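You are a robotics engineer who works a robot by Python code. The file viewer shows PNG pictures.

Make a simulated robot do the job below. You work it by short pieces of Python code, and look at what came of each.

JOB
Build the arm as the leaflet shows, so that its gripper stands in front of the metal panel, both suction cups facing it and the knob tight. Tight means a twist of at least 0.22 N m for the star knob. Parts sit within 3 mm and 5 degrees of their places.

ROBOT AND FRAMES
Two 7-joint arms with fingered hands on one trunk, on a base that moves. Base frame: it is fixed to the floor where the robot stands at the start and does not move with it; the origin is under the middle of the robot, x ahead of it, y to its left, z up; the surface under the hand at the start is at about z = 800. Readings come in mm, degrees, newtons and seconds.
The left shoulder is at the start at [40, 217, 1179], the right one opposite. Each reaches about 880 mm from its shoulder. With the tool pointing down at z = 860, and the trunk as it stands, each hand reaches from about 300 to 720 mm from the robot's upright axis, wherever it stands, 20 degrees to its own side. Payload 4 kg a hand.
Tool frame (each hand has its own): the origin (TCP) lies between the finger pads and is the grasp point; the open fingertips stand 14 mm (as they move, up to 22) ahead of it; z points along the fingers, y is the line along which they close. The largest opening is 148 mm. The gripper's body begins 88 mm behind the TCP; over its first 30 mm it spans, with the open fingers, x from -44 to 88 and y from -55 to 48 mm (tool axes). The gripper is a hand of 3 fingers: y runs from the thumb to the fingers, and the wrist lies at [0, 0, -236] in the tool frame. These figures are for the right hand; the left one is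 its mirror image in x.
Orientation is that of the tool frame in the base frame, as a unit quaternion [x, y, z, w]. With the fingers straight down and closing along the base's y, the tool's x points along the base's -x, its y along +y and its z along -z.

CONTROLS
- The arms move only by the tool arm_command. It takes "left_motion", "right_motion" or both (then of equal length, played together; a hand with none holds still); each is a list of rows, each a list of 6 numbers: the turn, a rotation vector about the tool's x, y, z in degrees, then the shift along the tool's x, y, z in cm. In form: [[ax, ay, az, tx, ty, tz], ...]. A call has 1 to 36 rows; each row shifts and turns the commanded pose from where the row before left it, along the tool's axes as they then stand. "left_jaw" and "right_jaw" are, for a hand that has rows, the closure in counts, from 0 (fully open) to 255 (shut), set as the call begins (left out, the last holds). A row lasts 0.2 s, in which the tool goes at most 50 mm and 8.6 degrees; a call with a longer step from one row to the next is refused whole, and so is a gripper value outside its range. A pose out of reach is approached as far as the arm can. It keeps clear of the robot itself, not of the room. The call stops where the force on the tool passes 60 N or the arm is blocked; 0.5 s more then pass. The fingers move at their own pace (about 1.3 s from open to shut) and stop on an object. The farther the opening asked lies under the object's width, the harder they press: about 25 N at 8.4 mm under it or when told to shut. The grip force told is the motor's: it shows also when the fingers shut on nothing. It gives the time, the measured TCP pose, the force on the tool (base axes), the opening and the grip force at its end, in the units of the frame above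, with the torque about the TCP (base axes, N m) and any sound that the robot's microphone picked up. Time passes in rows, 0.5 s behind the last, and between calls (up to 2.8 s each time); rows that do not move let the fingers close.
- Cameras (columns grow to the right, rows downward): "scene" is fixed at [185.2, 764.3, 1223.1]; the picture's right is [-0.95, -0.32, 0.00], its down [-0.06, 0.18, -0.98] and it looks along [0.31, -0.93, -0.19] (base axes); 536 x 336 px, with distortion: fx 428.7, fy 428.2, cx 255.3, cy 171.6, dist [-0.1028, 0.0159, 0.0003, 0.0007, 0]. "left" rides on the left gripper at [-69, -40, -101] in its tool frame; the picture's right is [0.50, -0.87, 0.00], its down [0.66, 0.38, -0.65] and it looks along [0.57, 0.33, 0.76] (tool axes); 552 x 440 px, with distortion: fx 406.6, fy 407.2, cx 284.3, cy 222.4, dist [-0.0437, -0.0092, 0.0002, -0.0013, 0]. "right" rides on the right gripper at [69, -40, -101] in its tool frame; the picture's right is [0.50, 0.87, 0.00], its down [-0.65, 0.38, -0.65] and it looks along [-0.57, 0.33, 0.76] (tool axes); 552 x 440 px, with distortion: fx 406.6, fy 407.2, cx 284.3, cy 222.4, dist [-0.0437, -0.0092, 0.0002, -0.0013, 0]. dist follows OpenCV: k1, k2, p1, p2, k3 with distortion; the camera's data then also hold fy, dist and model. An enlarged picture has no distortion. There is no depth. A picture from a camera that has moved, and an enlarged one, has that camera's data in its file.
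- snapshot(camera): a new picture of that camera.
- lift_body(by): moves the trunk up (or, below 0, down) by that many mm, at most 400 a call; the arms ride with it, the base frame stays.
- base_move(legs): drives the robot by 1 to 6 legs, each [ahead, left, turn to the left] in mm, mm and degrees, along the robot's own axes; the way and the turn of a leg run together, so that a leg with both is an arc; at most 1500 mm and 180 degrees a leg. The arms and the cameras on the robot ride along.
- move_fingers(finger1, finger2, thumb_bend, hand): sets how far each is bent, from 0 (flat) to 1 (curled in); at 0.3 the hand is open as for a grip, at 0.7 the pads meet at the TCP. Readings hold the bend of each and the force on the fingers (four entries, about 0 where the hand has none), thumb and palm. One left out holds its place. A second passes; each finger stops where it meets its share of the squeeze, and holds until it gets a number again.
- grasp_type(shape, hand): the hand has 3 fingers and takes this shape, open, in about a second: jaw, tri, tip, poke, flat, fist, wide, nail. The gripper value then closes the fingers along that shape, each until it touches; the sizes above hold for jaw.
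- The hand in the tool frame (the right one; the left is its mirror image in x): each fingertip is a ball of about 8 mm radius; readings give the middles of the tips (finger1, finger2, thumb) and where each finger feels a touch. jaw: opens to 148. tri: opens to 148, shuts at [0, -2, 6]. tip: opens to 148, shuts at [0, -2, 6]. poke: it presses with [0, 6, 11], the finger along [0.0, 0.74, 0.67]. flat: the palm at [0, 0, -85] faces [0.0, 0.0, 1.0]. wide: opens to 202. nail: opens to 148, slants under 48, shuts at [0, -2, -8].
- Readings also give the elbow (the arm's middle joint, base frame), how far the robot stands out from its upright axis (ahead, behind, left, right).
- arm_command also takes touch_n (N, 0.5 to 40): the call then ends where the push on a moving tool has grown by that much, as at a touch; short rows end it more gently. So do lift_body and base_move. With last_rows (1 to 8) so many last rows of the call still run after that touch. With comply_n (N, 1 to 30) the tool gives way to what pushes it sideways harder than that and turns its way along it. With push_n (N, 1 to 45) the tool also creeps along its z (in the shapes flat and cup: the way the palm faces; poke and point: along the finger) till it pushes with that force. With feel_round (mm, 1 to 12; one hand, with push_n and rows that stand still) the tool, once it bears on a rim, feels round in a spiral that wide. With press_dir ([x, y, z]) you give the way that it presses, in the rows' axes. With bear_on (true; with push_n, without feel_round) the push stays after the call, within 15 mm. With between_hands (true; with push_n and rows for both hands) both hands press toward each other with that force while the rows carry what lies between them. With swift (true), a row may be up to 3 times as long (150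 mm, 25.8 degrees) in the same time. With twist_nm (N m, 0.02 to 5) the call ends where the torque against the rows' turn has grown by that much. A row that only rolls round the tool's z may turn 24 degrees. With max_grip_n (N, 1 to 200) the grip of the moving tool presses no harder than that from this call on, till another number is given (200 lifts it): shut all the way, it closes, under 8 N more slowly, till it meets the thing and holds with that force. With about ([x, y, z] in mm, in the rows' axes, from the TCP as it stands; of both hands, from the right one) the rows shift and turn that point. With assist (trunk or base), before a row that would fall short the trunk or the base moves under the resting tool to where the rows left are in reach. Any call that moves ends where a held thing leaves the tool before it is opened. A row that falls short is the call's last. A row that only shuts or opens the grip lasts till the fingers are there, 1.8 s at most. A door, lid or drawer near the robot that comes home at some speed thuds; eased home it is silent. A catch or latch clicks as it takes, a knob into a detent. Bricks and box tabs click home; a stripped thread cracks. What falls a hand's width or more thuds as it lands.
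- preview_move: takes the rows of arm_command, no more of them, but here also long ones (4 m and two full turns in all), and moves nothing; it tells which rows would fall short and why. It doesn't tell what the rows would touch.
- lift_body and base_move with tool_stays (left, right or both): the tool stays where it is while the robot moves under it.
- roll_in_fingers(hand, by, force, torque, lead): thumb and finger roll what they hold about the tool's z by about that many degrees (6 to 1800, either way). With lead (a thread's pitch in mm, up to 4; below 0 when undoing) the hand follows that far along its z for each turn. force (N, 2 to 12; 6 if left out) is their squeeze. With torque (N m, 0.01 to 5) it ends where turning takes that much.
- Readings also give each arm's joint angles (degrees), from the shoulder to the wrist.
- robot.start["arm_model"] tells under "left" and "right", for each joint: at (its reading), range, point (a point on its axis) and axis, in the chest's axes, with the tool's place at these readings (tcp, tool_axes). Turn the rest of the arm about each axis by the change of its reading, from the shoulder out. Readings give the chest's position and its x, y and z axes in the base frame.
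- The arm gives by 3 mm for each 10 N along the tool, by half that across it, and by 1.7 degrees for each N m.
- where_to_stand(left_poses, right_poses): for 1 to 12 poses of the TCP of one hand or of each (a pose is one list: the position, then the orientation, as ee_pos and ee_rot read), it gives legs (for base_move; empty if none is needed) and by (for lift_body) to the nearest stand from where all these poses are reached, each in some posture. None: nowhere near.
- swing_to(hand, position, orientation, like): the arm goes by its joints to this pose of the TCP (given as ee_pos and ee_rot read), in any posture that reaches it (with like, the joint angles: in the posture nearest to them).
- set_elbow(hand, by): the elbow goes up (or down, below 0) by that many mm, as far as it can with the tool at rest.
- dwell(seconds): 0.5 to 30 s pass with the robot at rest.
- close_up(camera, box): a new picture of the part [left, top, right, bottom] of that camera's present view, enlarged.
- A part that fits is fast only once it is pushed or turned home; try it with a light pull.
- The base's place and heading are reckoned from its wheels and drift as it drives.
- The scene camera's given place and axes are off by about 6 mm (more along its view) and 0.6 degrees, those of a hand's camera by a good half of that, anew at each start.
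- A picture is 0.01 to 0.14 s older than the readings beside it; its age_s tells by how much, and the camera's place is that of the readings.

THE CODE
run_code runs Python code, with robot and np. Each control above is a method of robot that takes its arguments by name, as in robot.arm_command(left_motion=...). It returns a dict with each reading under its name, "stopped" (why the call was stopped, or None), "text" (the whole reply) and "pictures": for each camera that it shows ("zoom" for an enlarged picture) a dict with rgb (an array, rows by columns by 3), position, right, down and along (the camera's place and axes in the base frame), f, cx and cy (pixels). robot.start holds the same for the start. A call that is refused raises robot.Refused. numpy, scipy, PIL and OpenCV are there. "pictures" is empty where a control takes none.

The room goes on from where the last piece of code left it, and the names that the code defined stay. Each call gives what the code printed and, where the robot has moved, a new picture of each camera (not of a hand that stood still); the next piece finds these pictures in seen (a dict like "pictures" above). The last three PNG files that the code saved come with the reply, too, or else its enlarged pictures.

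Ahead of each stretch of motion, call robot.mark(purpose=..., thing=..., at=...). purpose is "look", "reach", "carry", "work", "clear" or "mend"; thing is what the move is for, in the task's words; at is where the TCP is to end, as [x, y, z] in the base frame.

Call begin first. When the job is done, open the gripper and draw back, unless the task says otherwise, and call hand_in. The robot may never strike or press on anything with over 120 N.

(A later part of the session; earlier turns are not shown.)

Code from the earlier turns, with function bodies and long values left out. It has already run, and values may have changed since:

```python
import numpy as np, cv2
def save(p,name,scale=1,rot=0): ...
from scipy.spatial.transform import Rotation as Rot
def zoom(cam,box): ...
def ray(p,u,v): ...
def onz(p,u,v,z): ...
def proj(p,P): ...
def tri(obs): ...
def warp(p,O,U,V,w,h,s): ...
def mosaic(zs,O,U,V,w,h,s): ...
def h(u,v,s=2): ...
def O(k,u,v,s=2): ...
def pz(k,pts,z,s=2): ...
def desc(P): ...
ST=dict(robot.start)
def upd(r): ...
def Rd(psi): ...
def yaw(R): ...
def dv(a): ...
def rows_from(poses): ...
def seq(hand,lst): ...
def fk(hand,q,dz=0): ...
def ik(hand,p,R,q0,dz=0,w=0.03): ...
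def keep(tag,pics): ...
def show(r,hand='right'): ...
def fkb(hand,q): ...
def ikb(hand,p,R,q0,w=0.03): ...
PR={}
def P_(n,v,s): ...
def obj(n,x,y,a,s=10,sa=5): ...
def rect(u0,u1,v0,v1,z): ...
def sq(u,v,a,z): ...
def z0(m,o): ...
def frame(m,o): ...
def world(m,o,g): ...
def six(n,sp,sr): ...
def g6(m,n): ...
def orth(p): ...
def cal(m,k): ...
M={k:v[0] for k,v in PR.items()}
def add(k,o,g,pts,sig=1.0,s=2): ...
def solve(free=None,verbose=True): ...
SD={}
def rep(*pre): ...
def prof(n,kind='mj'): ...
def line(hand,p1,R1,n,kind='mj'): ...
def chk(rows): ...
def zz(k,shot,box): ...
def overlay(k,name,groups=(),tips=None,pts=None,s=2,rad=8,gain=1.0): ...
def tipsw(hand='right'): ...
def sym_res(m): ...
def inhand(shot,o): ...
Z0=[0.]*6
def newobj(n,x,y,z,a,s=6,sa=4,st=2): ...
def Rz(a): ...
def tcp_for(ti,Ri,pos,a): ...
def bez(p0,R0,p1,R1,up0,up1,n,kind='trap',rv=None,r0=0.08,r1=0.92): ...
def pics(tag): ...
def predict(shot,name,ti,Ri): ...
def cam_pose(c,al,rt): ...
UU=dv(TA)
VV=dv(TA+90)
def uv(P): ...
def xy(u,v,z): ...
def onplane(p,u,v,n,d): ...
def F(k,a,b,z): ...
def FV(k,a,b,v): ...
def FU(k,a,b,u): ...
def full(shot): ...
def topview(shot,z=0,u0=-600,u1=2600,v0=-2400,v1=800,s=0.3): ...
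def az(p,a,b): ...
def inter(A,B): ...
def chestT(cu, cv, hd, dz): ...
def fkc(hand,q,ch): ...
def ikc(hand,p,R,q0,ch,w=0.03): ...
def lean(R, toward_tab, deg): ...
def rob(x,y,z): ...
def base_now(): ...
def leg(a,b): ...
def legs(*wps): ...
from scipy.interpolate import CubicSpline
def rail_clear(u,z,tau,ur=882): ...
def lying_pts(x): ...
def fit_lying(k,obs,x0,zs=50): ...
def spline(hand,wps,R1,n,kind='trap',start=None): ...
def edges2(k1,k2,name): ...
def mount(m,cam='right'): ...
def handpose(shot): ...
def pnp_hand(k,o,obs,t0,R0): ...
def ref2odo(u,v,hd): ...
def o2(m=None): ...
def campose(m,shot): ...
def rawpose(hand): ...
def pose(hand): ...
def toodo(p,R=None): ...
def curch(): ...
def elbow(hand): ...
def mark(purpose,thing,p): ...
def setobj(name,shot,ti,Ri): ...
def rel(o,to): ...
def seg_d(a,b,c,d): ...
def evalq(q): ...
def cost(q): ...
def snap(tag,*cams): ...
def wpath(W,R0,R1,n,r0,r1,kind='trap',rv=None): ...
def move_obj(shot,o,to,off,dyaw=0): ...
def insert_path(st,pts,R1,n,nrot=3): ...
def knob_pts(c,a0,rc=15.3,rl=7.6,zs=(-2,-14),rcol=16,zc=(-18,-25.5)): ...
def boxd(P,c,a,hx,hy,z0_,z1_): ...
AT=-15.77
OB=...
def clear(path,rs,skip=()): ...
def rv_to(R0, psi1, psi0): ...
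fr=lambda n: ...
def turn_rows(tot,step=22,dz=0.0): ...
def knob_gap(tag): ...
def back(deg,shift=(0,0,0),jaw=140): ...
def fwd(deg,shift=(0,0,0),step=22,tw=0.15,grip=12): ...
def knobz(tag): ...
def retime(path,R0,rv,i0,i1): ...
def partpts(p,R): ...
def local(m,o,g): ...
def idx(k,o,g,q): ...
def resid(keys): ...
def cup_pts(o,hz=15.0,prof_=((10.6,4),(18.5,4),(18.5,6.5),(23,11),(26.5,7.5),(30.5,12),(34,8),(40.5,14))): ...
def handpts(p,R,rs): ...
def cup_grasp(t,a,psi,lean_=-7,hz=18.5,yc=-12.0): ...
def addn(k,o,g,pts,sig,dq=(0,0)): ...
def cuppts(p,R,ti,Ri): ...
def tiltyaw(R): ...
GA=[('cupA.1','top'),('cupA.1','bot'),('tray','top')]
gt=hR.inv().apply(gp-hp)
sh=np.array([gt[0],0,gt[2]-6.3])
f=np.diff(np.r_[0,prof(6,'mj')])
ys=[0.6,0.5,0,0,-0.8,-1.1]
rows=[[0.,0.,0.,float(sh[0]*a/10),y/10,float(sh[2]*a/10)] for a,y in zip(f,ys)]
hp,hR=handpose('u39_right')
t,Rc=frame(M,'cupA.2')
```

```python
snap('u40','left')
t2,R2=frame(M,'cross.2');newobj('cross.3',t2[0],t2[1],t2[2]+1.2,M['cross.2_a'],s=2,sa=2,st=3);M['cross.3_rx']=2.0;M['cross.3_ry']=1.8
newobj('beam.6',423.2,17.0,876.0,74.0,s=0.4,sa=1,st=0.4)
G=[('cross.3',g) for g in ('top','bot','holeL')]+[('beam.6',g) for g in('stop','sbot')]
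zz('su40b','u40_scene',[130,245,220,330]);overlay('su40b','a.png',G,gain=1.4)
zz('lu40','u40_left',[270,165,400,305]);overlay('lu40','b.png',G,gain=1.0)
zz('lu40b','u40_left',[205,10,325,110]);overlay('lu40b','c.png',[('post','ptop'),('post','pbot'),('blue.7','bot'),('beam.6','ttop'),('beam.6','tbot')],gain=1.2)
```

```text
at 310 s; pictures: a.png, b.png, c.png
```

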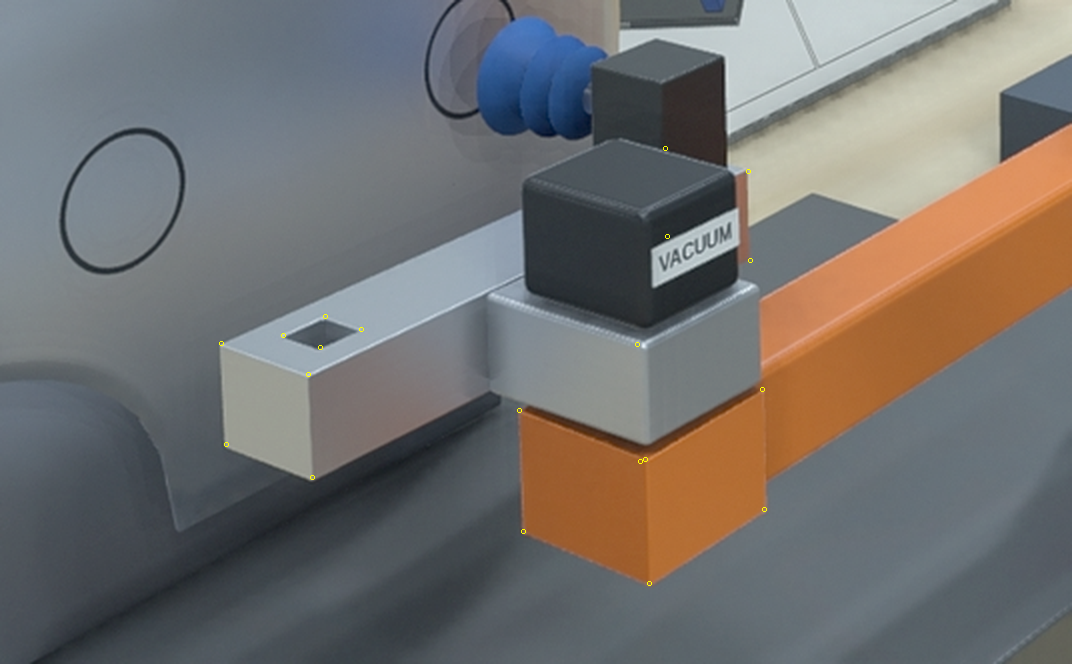

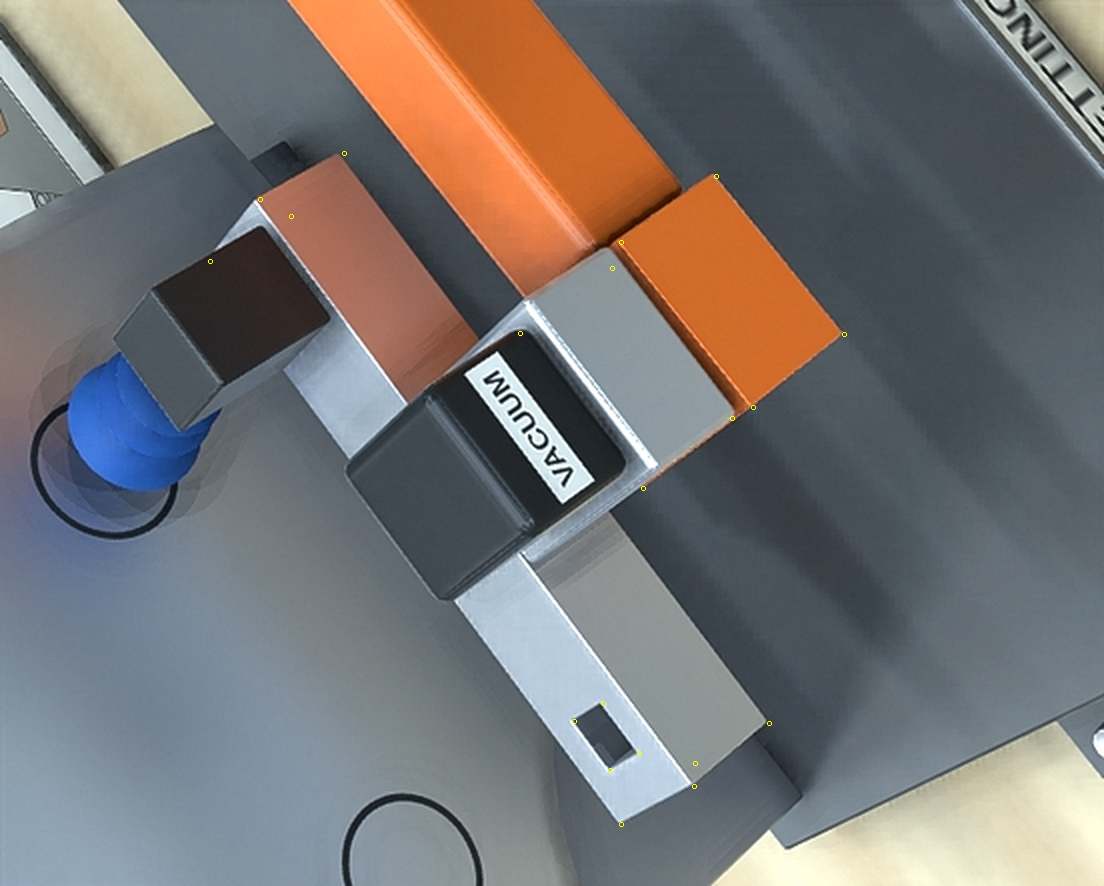

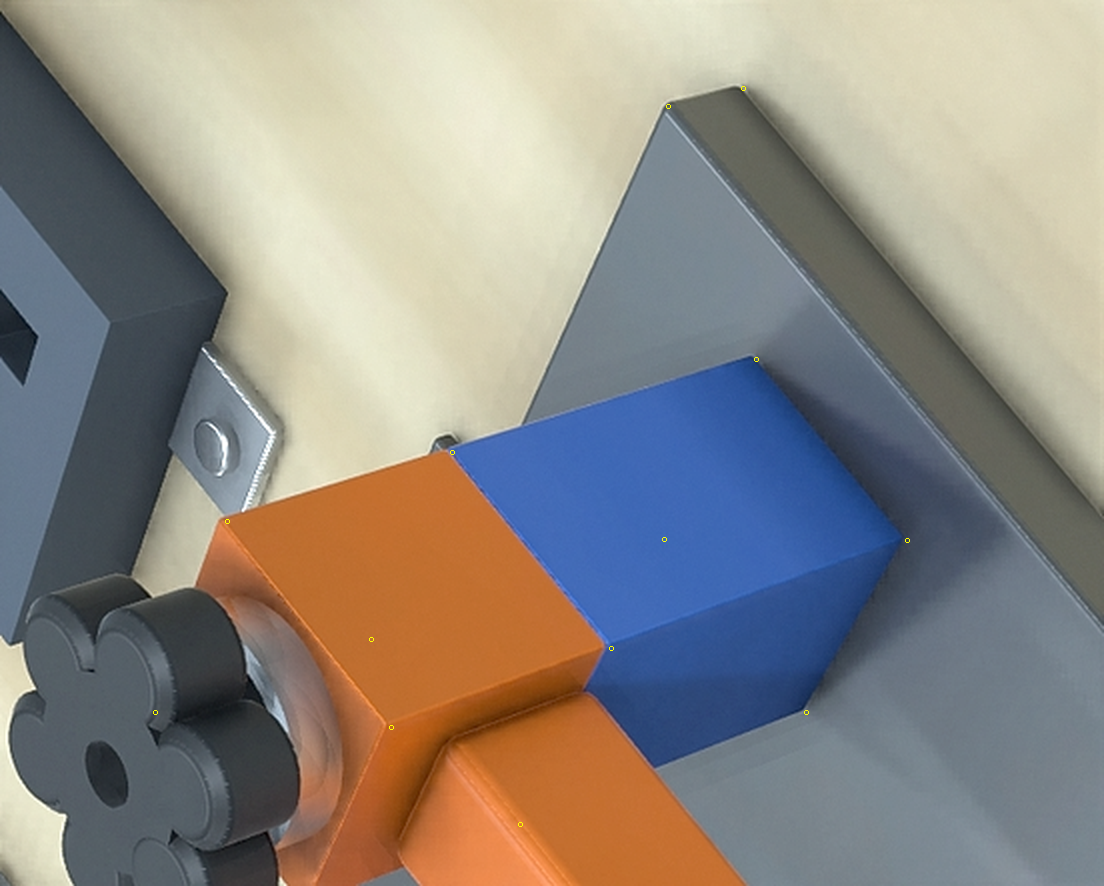

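```python
add('su40b','cross.3','top',[(220,345),(308,376),(747,171)],1.0);add('su40b','cross.3','bot',[(225,447),(313,480),(748,260)],1.0)
add('su40b','cross.3','holeL',[(282,338),(324,317),(360,331),(320,350)],1.0)
add('su40b','beam.6','stop',[(519,410),(646,460),(762,389)],1.0);add('su40b','beam.6','sbot',[(523,531),(649,583),(765,509)],1.0)
add('lu40','cross.3','top',[(256,200),(691,785),(618,823)],1.0);add('lu40','cross.3','bot',[(338,153),(766,721)],1.0)
add('lu40','cross.3','holeL',[(601,703),(571,721),(609,769),(638,752)],1.0)
add('lu40','beam.6','sbot',[(713,174),(841,333)],1.0);add('lu40','beam.6','stop',[(617,241),(749,407)],1.0)
add('lu40b','post','ptop',[(666,105)],1.0);add('lu40b','post','pbot',[(742,86)],1.0)
add('lu40b','blue.7','bot',[(754,355),(904,540),(805,710)],1.0)
add('lu40b','beam.6','ttop',[(222,519),(387,724)],1.0);add('lu40b','beam.6','tbot',[(448,451),(606,647)],1.0)
for i in range(3): PR['u40_left_p%d'%i]=(0,1.5)
solve(free=lambda n:n.startswith(('u40_left','beam.6','cross.3')),verbose=False);resid(('su40b','lu40','lu40b'))
rel('beam.6','post');rel('cross.3','beam.6');rel('cross.3','post')
HL=world(M,'cross.3','holeL').mean(0);print(uv(HL))
p0,R0=pose('right');hp,hR=handpose('u39_right');t,Rc=frame(M,'cupA.2')
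ti=hR.inv().apply(t-hp)+[0,1.5,0];Ri=hR.inv()*Rot.from_matrix(Rc)*Rot.from_rotvec(np.radians([3.0,-0.7,0]))
PF,RF=tcp_for(ti,Ri,HL,M['cross.3_a']);print(uv(PF),uv(RF.as_matrix()[:,2]).round(3).tolist(),yaw(RF))
PH=PF+[0,0,21.5]
lift=[p0+[0,0,z]+0.02*z*UU for z in (2,7,15,27)]
W=np.array([lift[-1],xy(495,-215,930),xy(484,-120,980),xy(462,40,1008),xy(442,200,1016),xy(438,320,1015),xy(441,380,998),PH])
s=np.r_[0,np.cumsum(np.linalg.norm(np.diff(W,axis=0),axis=1))];L=s[-1]
fp=CubicSpline(s,W,bc_type=((1,[0,0,1.]),(1,[0,0,-1.])))
st=np.r_[17,23,29,np.full(17,34.),30,25,20,14,9,4];st*=L/st.sum()
rv=(RF*R0.inv()).as_rotvec();sr=np.clip(np.cumsum(st)/L*1.5,0,1)
path=[(p0,R0)]+[(p,R0) for p in lift]+[(fp(x),Rot.from_rotvec(rv*y)*R0) for x,y in zip(np.cumsum(st),sr)]
OB['cupRb']=(xy(472,279.5,0),AT,18,15,924,955)
rows=chk(rows_from(path));clear(path,(8,8,29),skip=('cupA','cupAb'))
pc={n:round(float(min(boxd(cuppts(p,R,ti,Ri),*o).min() for p,R in path)),1) for n,o in OB.items() if n in('knob','panel','bar','box','beam','cupR','cupRb')};print(pc)
print(robot.preview_move(right_motion=rows)['text'][:300])
```

```text
beam.6 in post [ 0.1 -0.1 60.3] rot [-0.04, -0.0, 89.84]
cross.3 in beam.6 [199.7  -1.   28.8] rot [2.64, -0.07, -89.88]
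cross.3 in post [  1.7 199.6  89. ] rot [1.71, 1.6, -0.06]
[444.6 380.1 926.8]
[445.1 393.1 951.2] [0.106, -0.051, -0.993] 74.07349944741838
rows 30 max turn 0.2 max step 33.6
{'red': (33.3, 0), 'tray': (11.6, 0), 'panel': (9.9, 30), 'box': (26.1, 30), 'bar': (32.3, 30)}
{'beam': 57.4, 'panel': 14.4, 'knob': 38.0, 'box': 21.1, 'bar': 9.3, 'cupR': 26.3, 'cupRb': 25.3}
every row is in reach
right fingertips at the last pose, as now bent (base frame): [[624.0, 242.0, 967.0], [637.0, 238.0, 969.0], [619.0, 209.0, 965.0]]
at 310 s; pictures: scene
```

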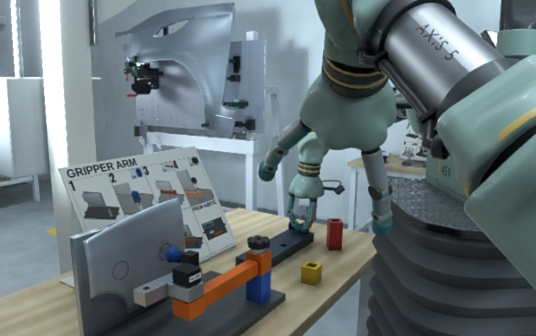

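```python
mark('carry','suction cup',PH)
r=show(robot.arm_command(right_motion=rows))
snap('u41','scene','right','left')
setobj('cupA.3','u41_right',ti,Ri)
G3=[('cupA.3','top'),('cupA.3','bot'),('cupA.3','peg'),('cross.3','top'),('cross.3','holeL'),('cross.3','bot')]
zz('ru41','u41_right',[130,40,400,255]);overlay('ru41','a.png',G3,gain=1.6)
zz('lu41','u41_left',[300,250,400,330]);overlay('lu41','b.png',G3,gain=1.2)
zz('su41','u41_scene',[120,252,185,312]);overlay('su41','c.png',G3,gain=1.4)
```

```text
stopped None | t 317.3 | pos [533.9 257.5 973.3] yaw 74.20 zaxis [  92.6  -77.5 -992.7] F [0.2, -0.3, -0.2] T [-0.02, -0.01, 0.0]
  gap 19.1 grip 11.2 ff [6.0, 5.7, 0.0, 0.0, 10.3, 0.0] tips [[6.8, 3.1, 5.4], [-7.2, 1.9, 4.2], [0.6, -30.5, 10.0]] q [91.1, -7.7, -85.3, 48.8, -139.2, 119.5, 139.4]
   right_touch : [[5.8, -2.1, 7.5], [-7.3, -1.5, 8.0], [-0.7, -25.2, 9.7]]
   right joints allow a turn about the tool's z of : [40.0, -320.0]
at 317 s; pictures: scene, right, a.png, b.png, c.png
```

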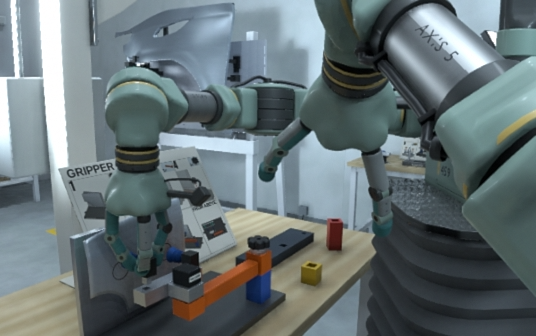

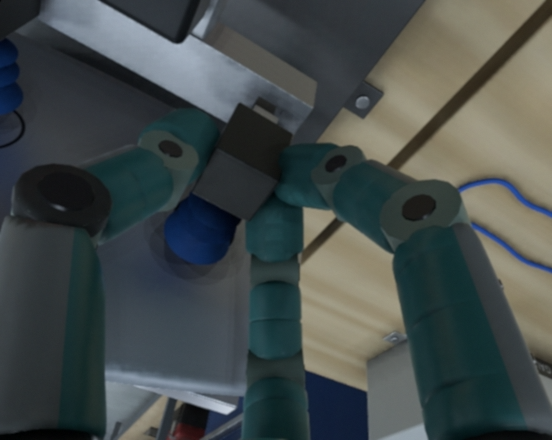

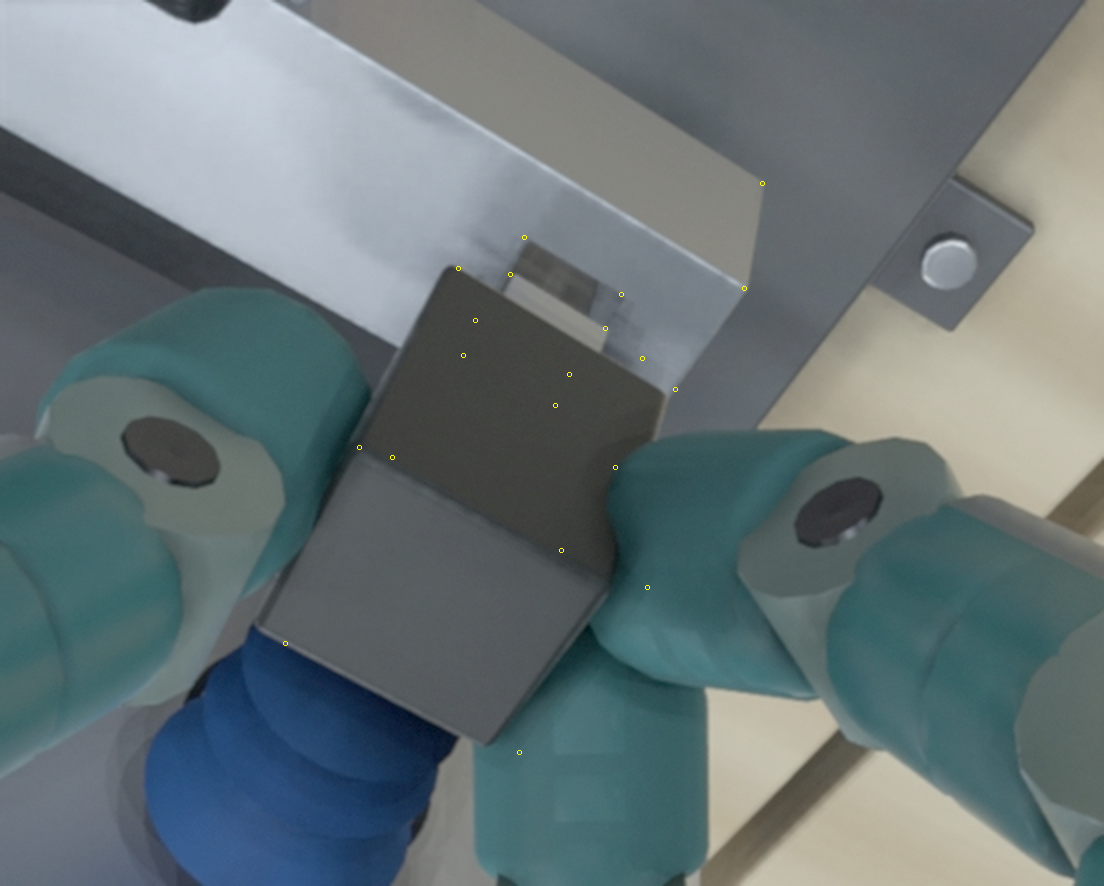

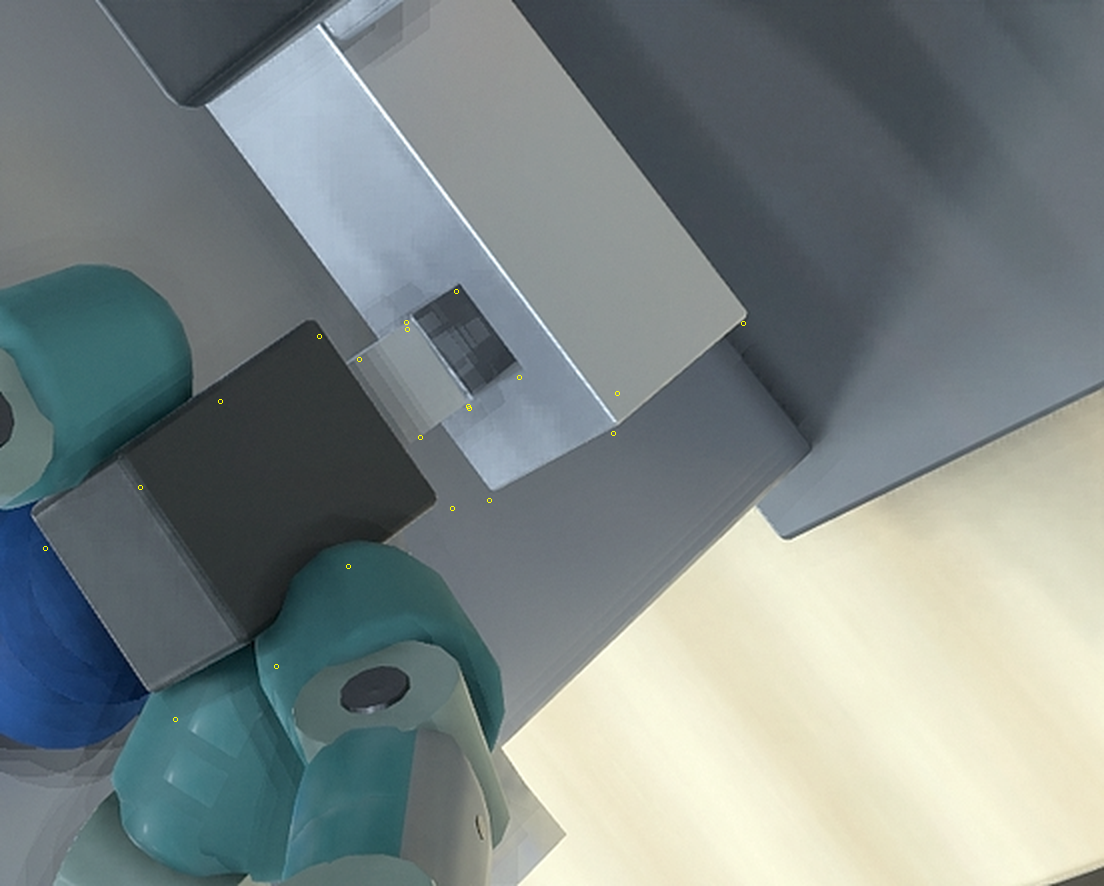

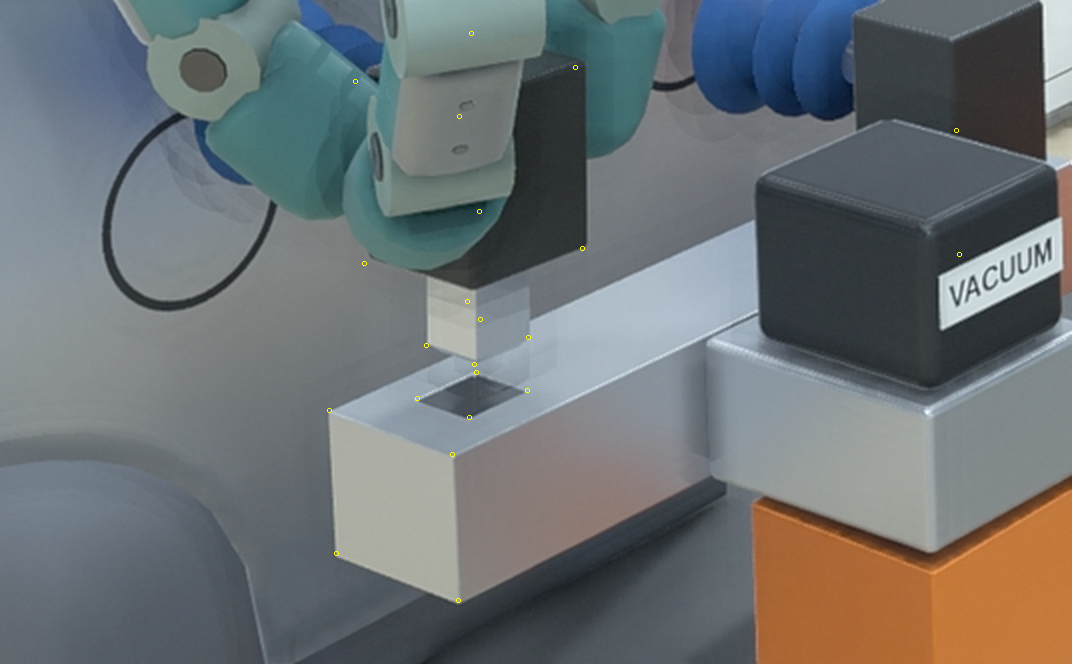

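```python
addn('ru41','cupA.3','top',[(356,445),(613,581),(487,748),(254,626)],1.4,(-33,-10))
addn('ru41','cupA.3','bot',[(449,262),(667,393)],1.5,(-9,-2))
addn('ru41','cupA.3','peg',[(515,272),(609,328)],1.5,(4,-1))
add('ru41','cross.3','top',[(745,288)],1.2);add('ru41','cross.3','bot',[(764,182)],1.2);add('ru41','cross.3','holeL',[(527,239),(623,297)],2.0)
addn('lu41','cross.3','top',[(617,424),(492,490)],1.0,(3,-10));addn('lu41','cross.3','bot',[(747,314)],1.0,(3,-10))
addn('lu41','cross.3','holeL',[(460,283),(521,369)],1.0,(3,-9))
addn('lu41','cupA.3','peg',[(412,316),(473,398)],1.0,(5,-8))
addn('lu41','cupA.3','bot',[(314,318),(438,498)],1.2,(-10,-15));addn('lu41','cupA.3','top',[(119,457),(31,514),(149,694),(243,643)],1.3,(-22,-28))
addn('su41','cupA.3','peg',[(428,342),(476,361),(530,334)],1.0,(2,-4));addn('su41','cupA.3','bot',[(471,291),(587,246)],1.2,(4,-6));addn('su41','cupA.3','top',[(586,62)],1.2,(10,-5))
for i in range(3): PR['u41_right_p%d'%i]=(0,1.5);PR['u41_left_p%d'%i]=(0,1.5)
solve(free=lambda n:n.startswith(('u41_','cupA.3')),verbose=False);resid(('ru41','lu41','su41'))
t3,R3=frame(M,'cross.3');rel('cupA.3','cross.3');rel('cupA.3','post');pb=R3.T@(world(M,'cupA.3','peg').mean(0)-HL);print('peg bottom from hole',pb.round(2).tolist(),{k:round(float(SD[k]),2) for k in M if k.startswith('cupA.3')})
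overlay('ru41','a.png',G3,gain=1.6);overlay('lu41','b.png',G3,gain=1.2);overlay('su41','c.png',G3,gain=1.4)
```

```text
ru41 cupA.3 top 3 [-1.9  3. ]
lu41 cupA.3 peg 3 [-2.5  1.5]
cupA.3 in cross.3 [38.  48.9 43.1] rot [2.28, 0.08, 0.15]
cupA.3 in post [ 40.9 247.1 132.4] rot [3.98, 1.68, 0.06]
peg bottom from hole [-1.35, -0.52, 8.34] {'cupA.3_x': 0.15, 'cupA.3_y': 0.13, 'cupA.3_z': 0.14, 'cupA.3_a': 0.35, 'cupA.3_rx': 0.21, 'cupA.3_ry': 0.29}
at 317 s; pictures: a.png, b.png, c.png
```

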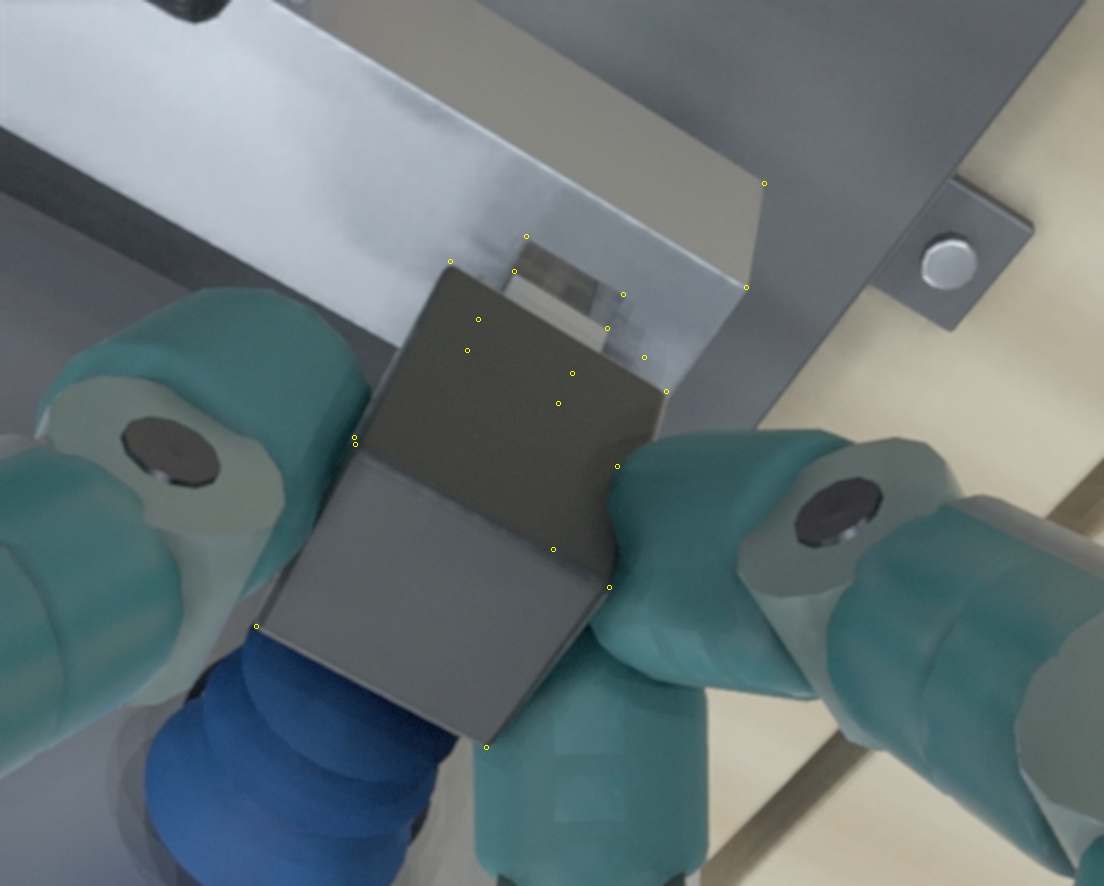

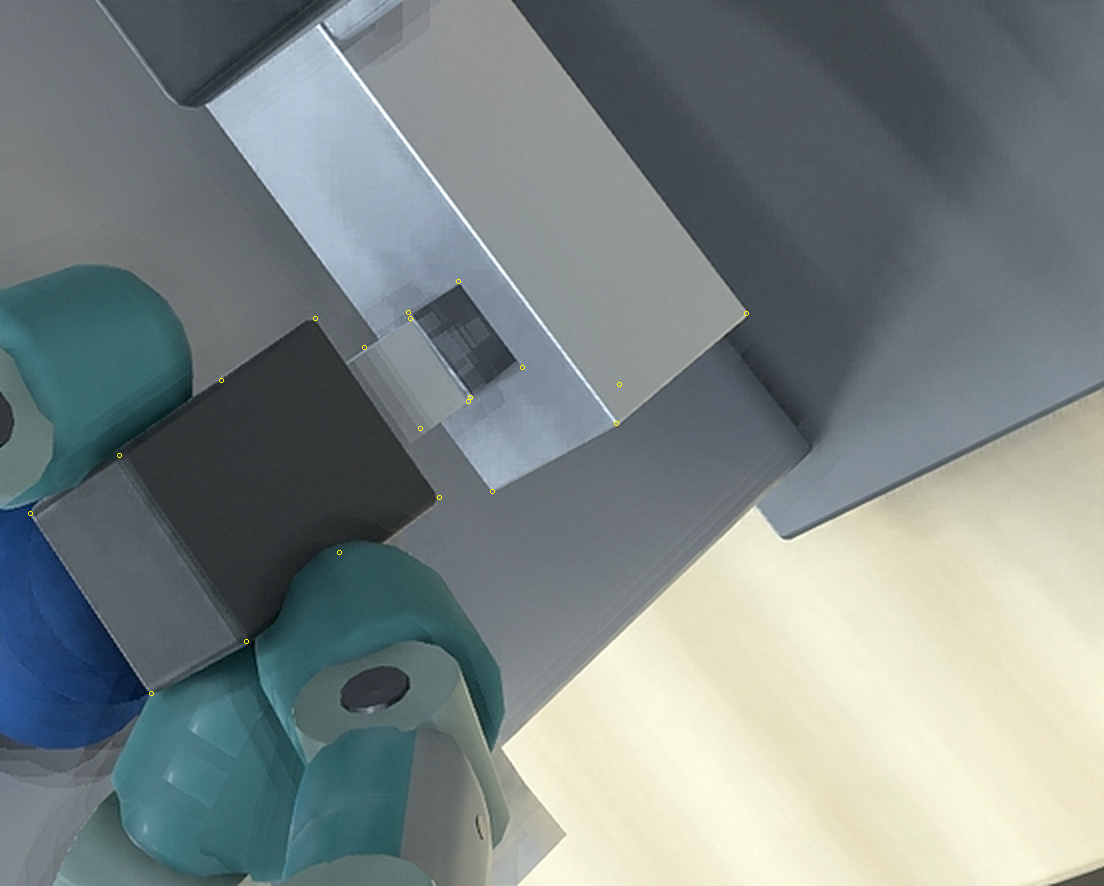

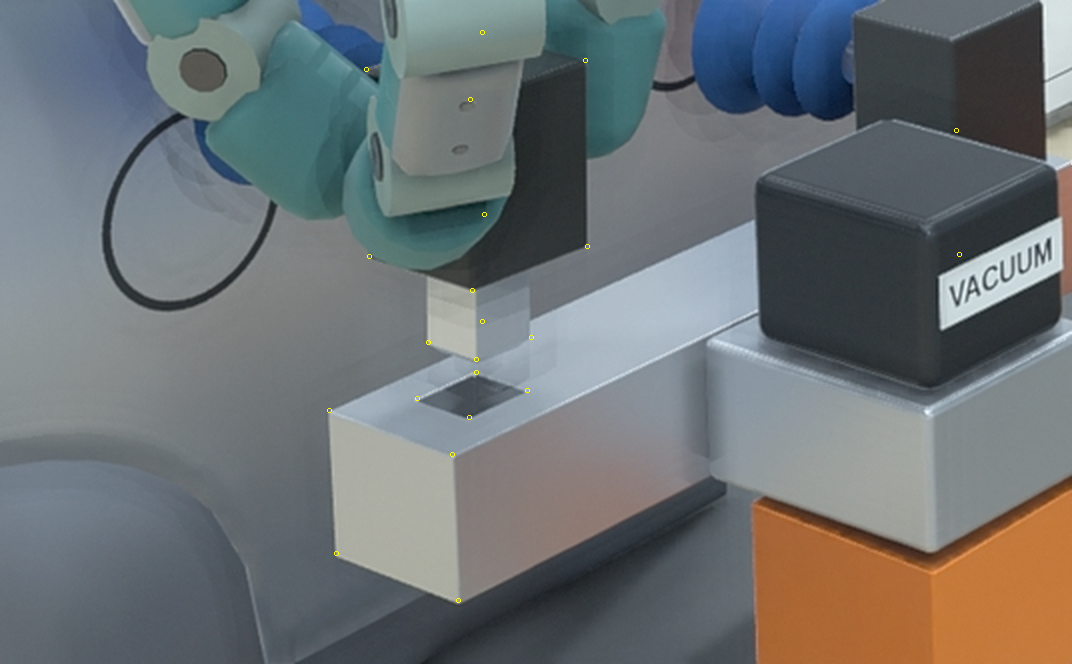

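```python
p0,R0=pose('right');hp,hR=handpose('u41_right');pg=world(M,'cupA.3','peg').mean(0)
D=Rot.from_rotvec(np.radians(-3.2)*UU)
dl=(HL-pg);dl=dl*[1,1,0];print(uv(dl))
def at(fr_,f,z,dvv=0):
    Df=Rot.from_rotvec(D.as_rotvec()*fr_);return p0+Df.apply(hp-pg)-(hp-pg)+dl*f-[0,0,z]+dvv*VV,Df*R0
seq=[(0.4,0.4,0.8,0),(0.8,0.8,2.5,0),(1,1,4.5,0),(1,1,6.5,0),(1,1,8.5,0),(1,1,11,0),(1,1,13.5,0.2),(1,1,16,0.6),(1,1,18.5,1.0),(1,1,21,1.2),(1,1,23,1.2),(1,1,25,1.2),(1,1,26.5,1.2),(1,1,28,1.2),(1,1,29.2,1.2)]
path=[(p0,R0)]+[at(*s_) for s_ in seq];rows=chk(rows_from(path));clear(path,(8,8,30))
pv=robot.preview_move(right_motion=rows)['text'];print(pv[:200]);assert pv.startswith('every row')
mark('work','suction cup',path[-3][0])
r=show(robot.arm_command(right_motion=rows+[Z0,Z0],touch_n=10.5))
print('went',p0[2]-pose('right')[0][2])
snap('u42','scene','right','left')
zz('ru42','u42_right',[130,40,400,255]);edges2('ru41','ru42','a.png')
zz('lu42','u42_left',[300,250,400,330]);overlay('lu42','b.png',gain=1.2)
zz('su42','u42_scene',[120,245,220,330]);overlay('su42','c.png',[('beam.6','stop'),('beam.6','sbot')],gain=1.4)
```

```text
[ 1.1  0.8 -0. ]
rows 15 max turn 1.3 max step 2.5
{'panel': (10.3, 3), 'box': (12.8, 15), 'stem': (19.6, 15), 'bar': (3.5, 15)}
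every row is in reach
right fingertips at the last pose, as now bent (base frame): [[626.0, 245.0, 938.0], [638.0, 239.0, 940.0], [621.0, 211.0, 937.0]]
stopped stopped in row 17 (right hand): the force on the tool changed by as much as was asked; the commanded pose now lies on the row's line, as far along as the tool got | t 321.3 | pos [537.4 262.1 949.4] yaw 74.07 zaxis [  80.2 -140.2 -986.9] F [0.3, 0.6, 2.2] T [-0.07, -0.02, 0.01]
  gap 19.1 grip 11.5 ff [6.4, 5.4, 0.1, 0.0, 10.3, 0.0] tips [[5.6, 3.0, 5.3], [-8.1, 3.7, 5.0], [0.6, -30.5, 10.0]] q [89.9, -13.3, -88.4, 37.4, -138.8, 118.9, 133.8]
   left_mean force : [-0.41, -0.29, 0.37]
   right_mean force : [0.55, 0.69, 9.6]
   right_touch : [[5.4, -1.8, 7.1], [-6.8, -2.9, 6.1], [-0.2, -24.9, 10.3]]
   right joints allow a turn about the tool's z of : [40.0, -310.0]
   stopped in row 17 (right hand) : the force on the tool changed by as much as was asked; the commanded pose now lies on the row's line, as far along as the tool got
went 23.899999999999977
at 321 s; pictures: scene, right, a.png, b.png, c.png
```

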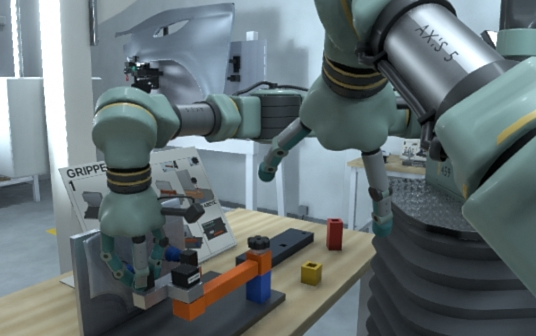

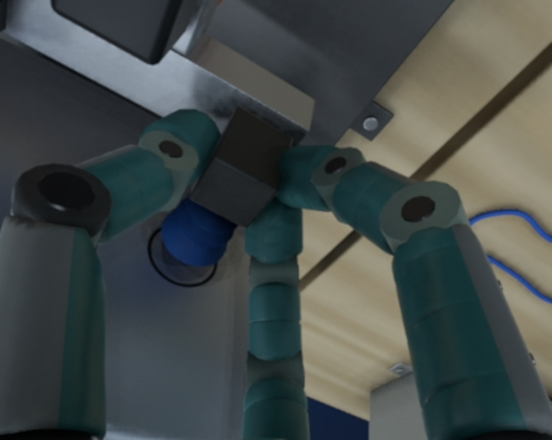

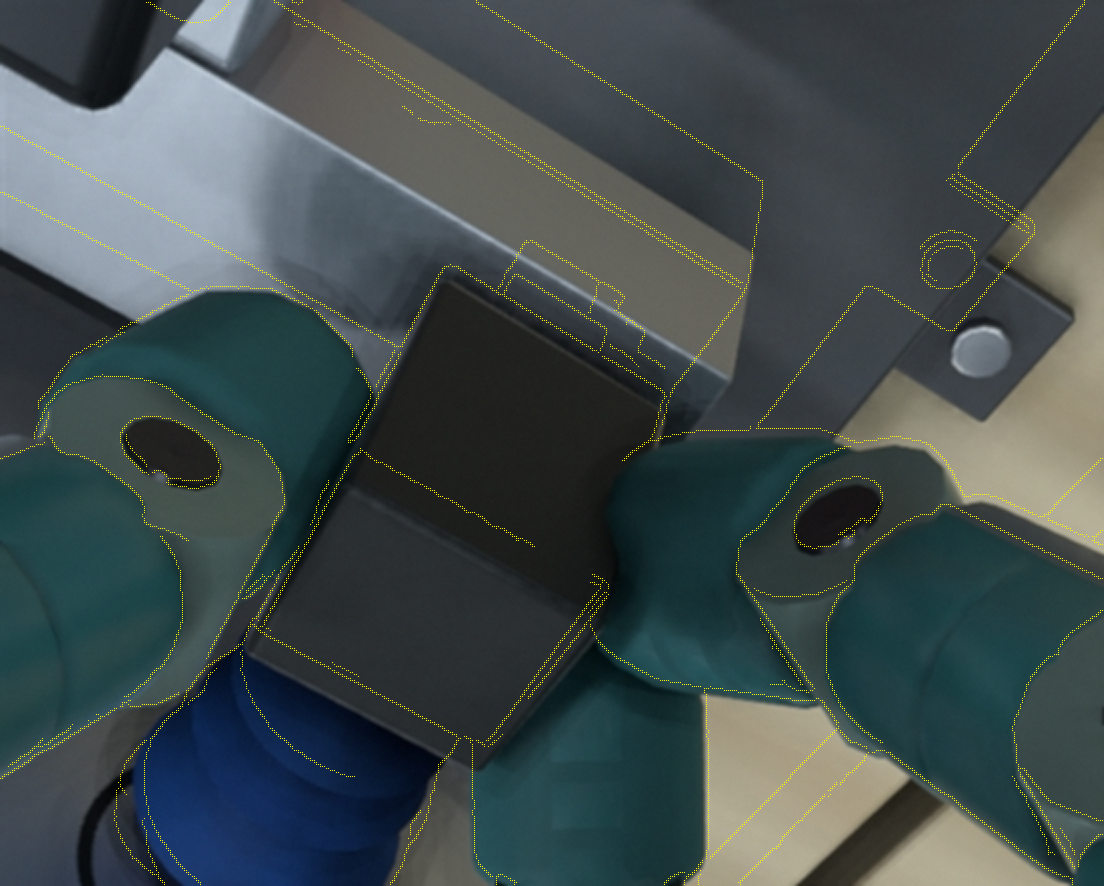

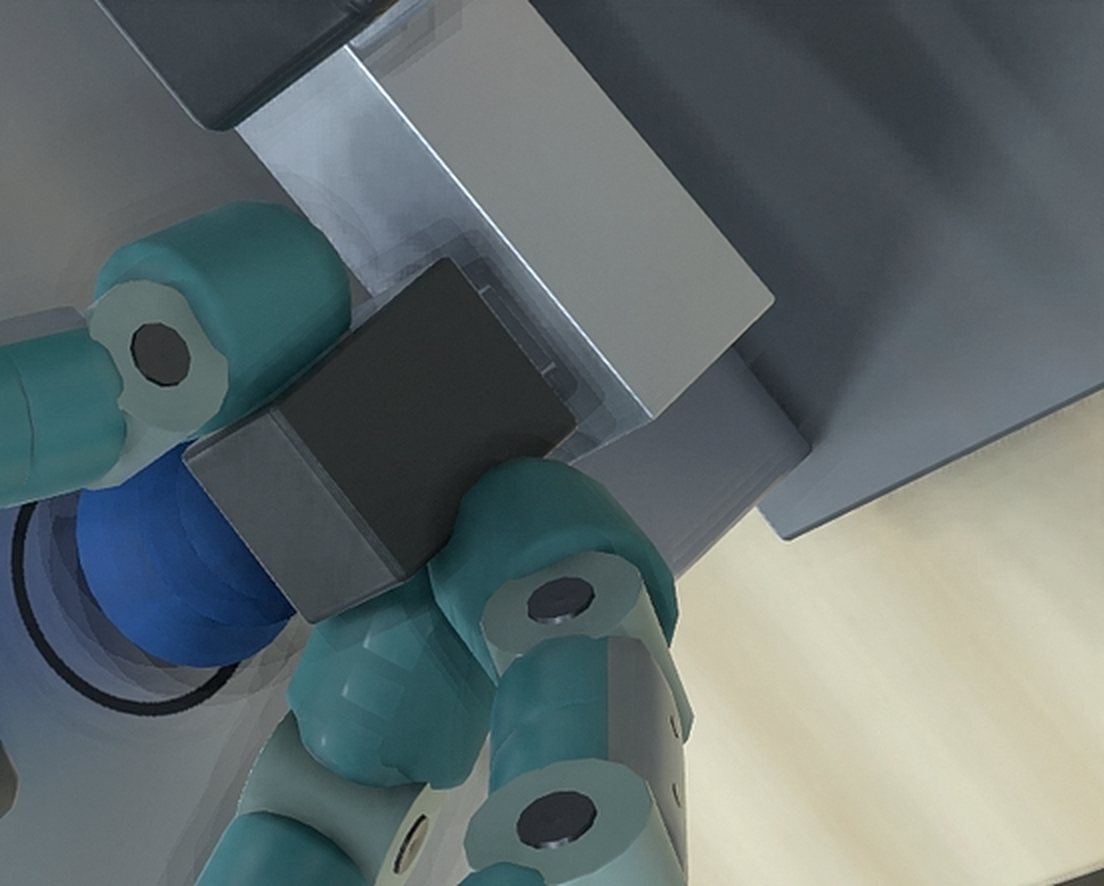

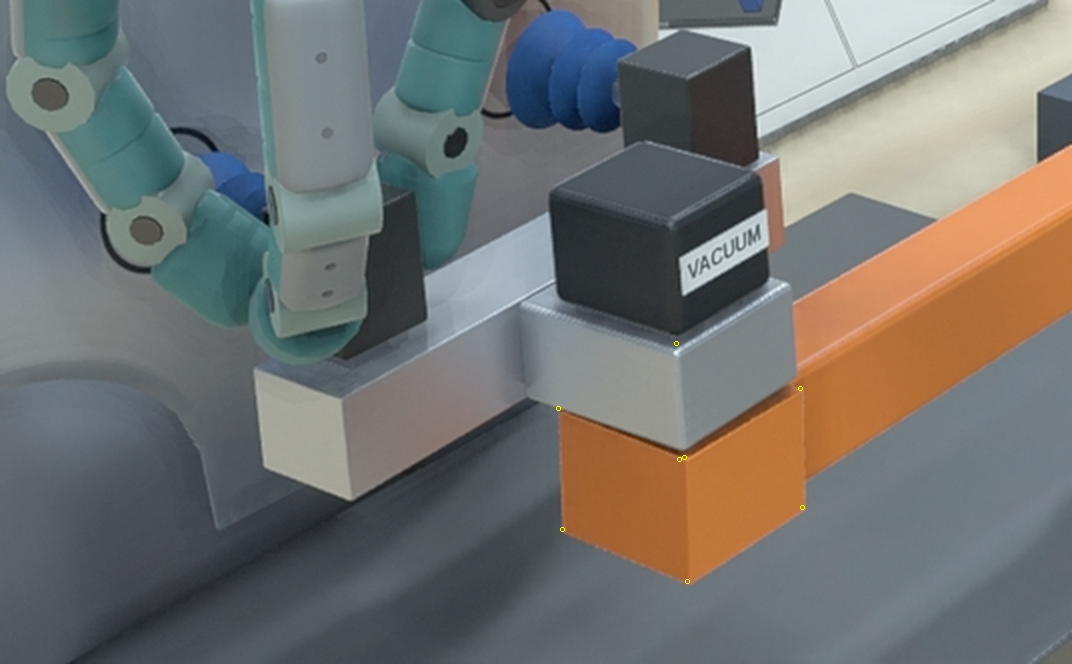

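```python
r=show(robot.move_fingers(finger1=0.645,finger2=0.645,thumb_bend=0.55,hand='right'))
snap('u43','scene','right','left')
newobj('cupA.5',HL[0]+0.7,HL[1]+1.5,HL[2]+1,M['cross.2_a'],s=3,sa=3,st=4);M['cupA.5_rx']=-2;M['cupA.5_ry']=3
G5=[('cupA.5','top'),('cupA.5','bot')]
zz('ru43','u43_right',[130,40,400,255]);overlay('ru43','a.png',G5,gain=1.8)
zz('lu43','u43_left',[300,250,400,330]);overlay('lu43','b.png',G5,gain=1.2)
zz('su43','u43_scene',[120,252,185,312]);overlay('su43','c.png',G5,gain=1.4)
```

```text
stopped None | t 322.5 | pos [537.3 263.  947.3] yaw 74.20 zaxis [  78.6 -138.  -987.3] F [0.2, 0.0, 0.2] T [0.01, -0.05, -0.03]
  gap 33.4 grip 0.0 ff [0.0, 0.0, 0.0, 0.0, 0.0, 0.0] tips [[17.2, 8.6, 6.1], [-17.1, 9.0, 5.9], [1.2, -36.2, 6.3]] q [89.8, -13.1, -88.3, 37.8, -138.8, 118.7, 134.1]
   left_mean force : [0.07, 0.05, 0.09]
   right_mean force : [0.19, 0.13, 0.41]
at 323 s; pictures: scene, right, a.png, b.png, c.png
```

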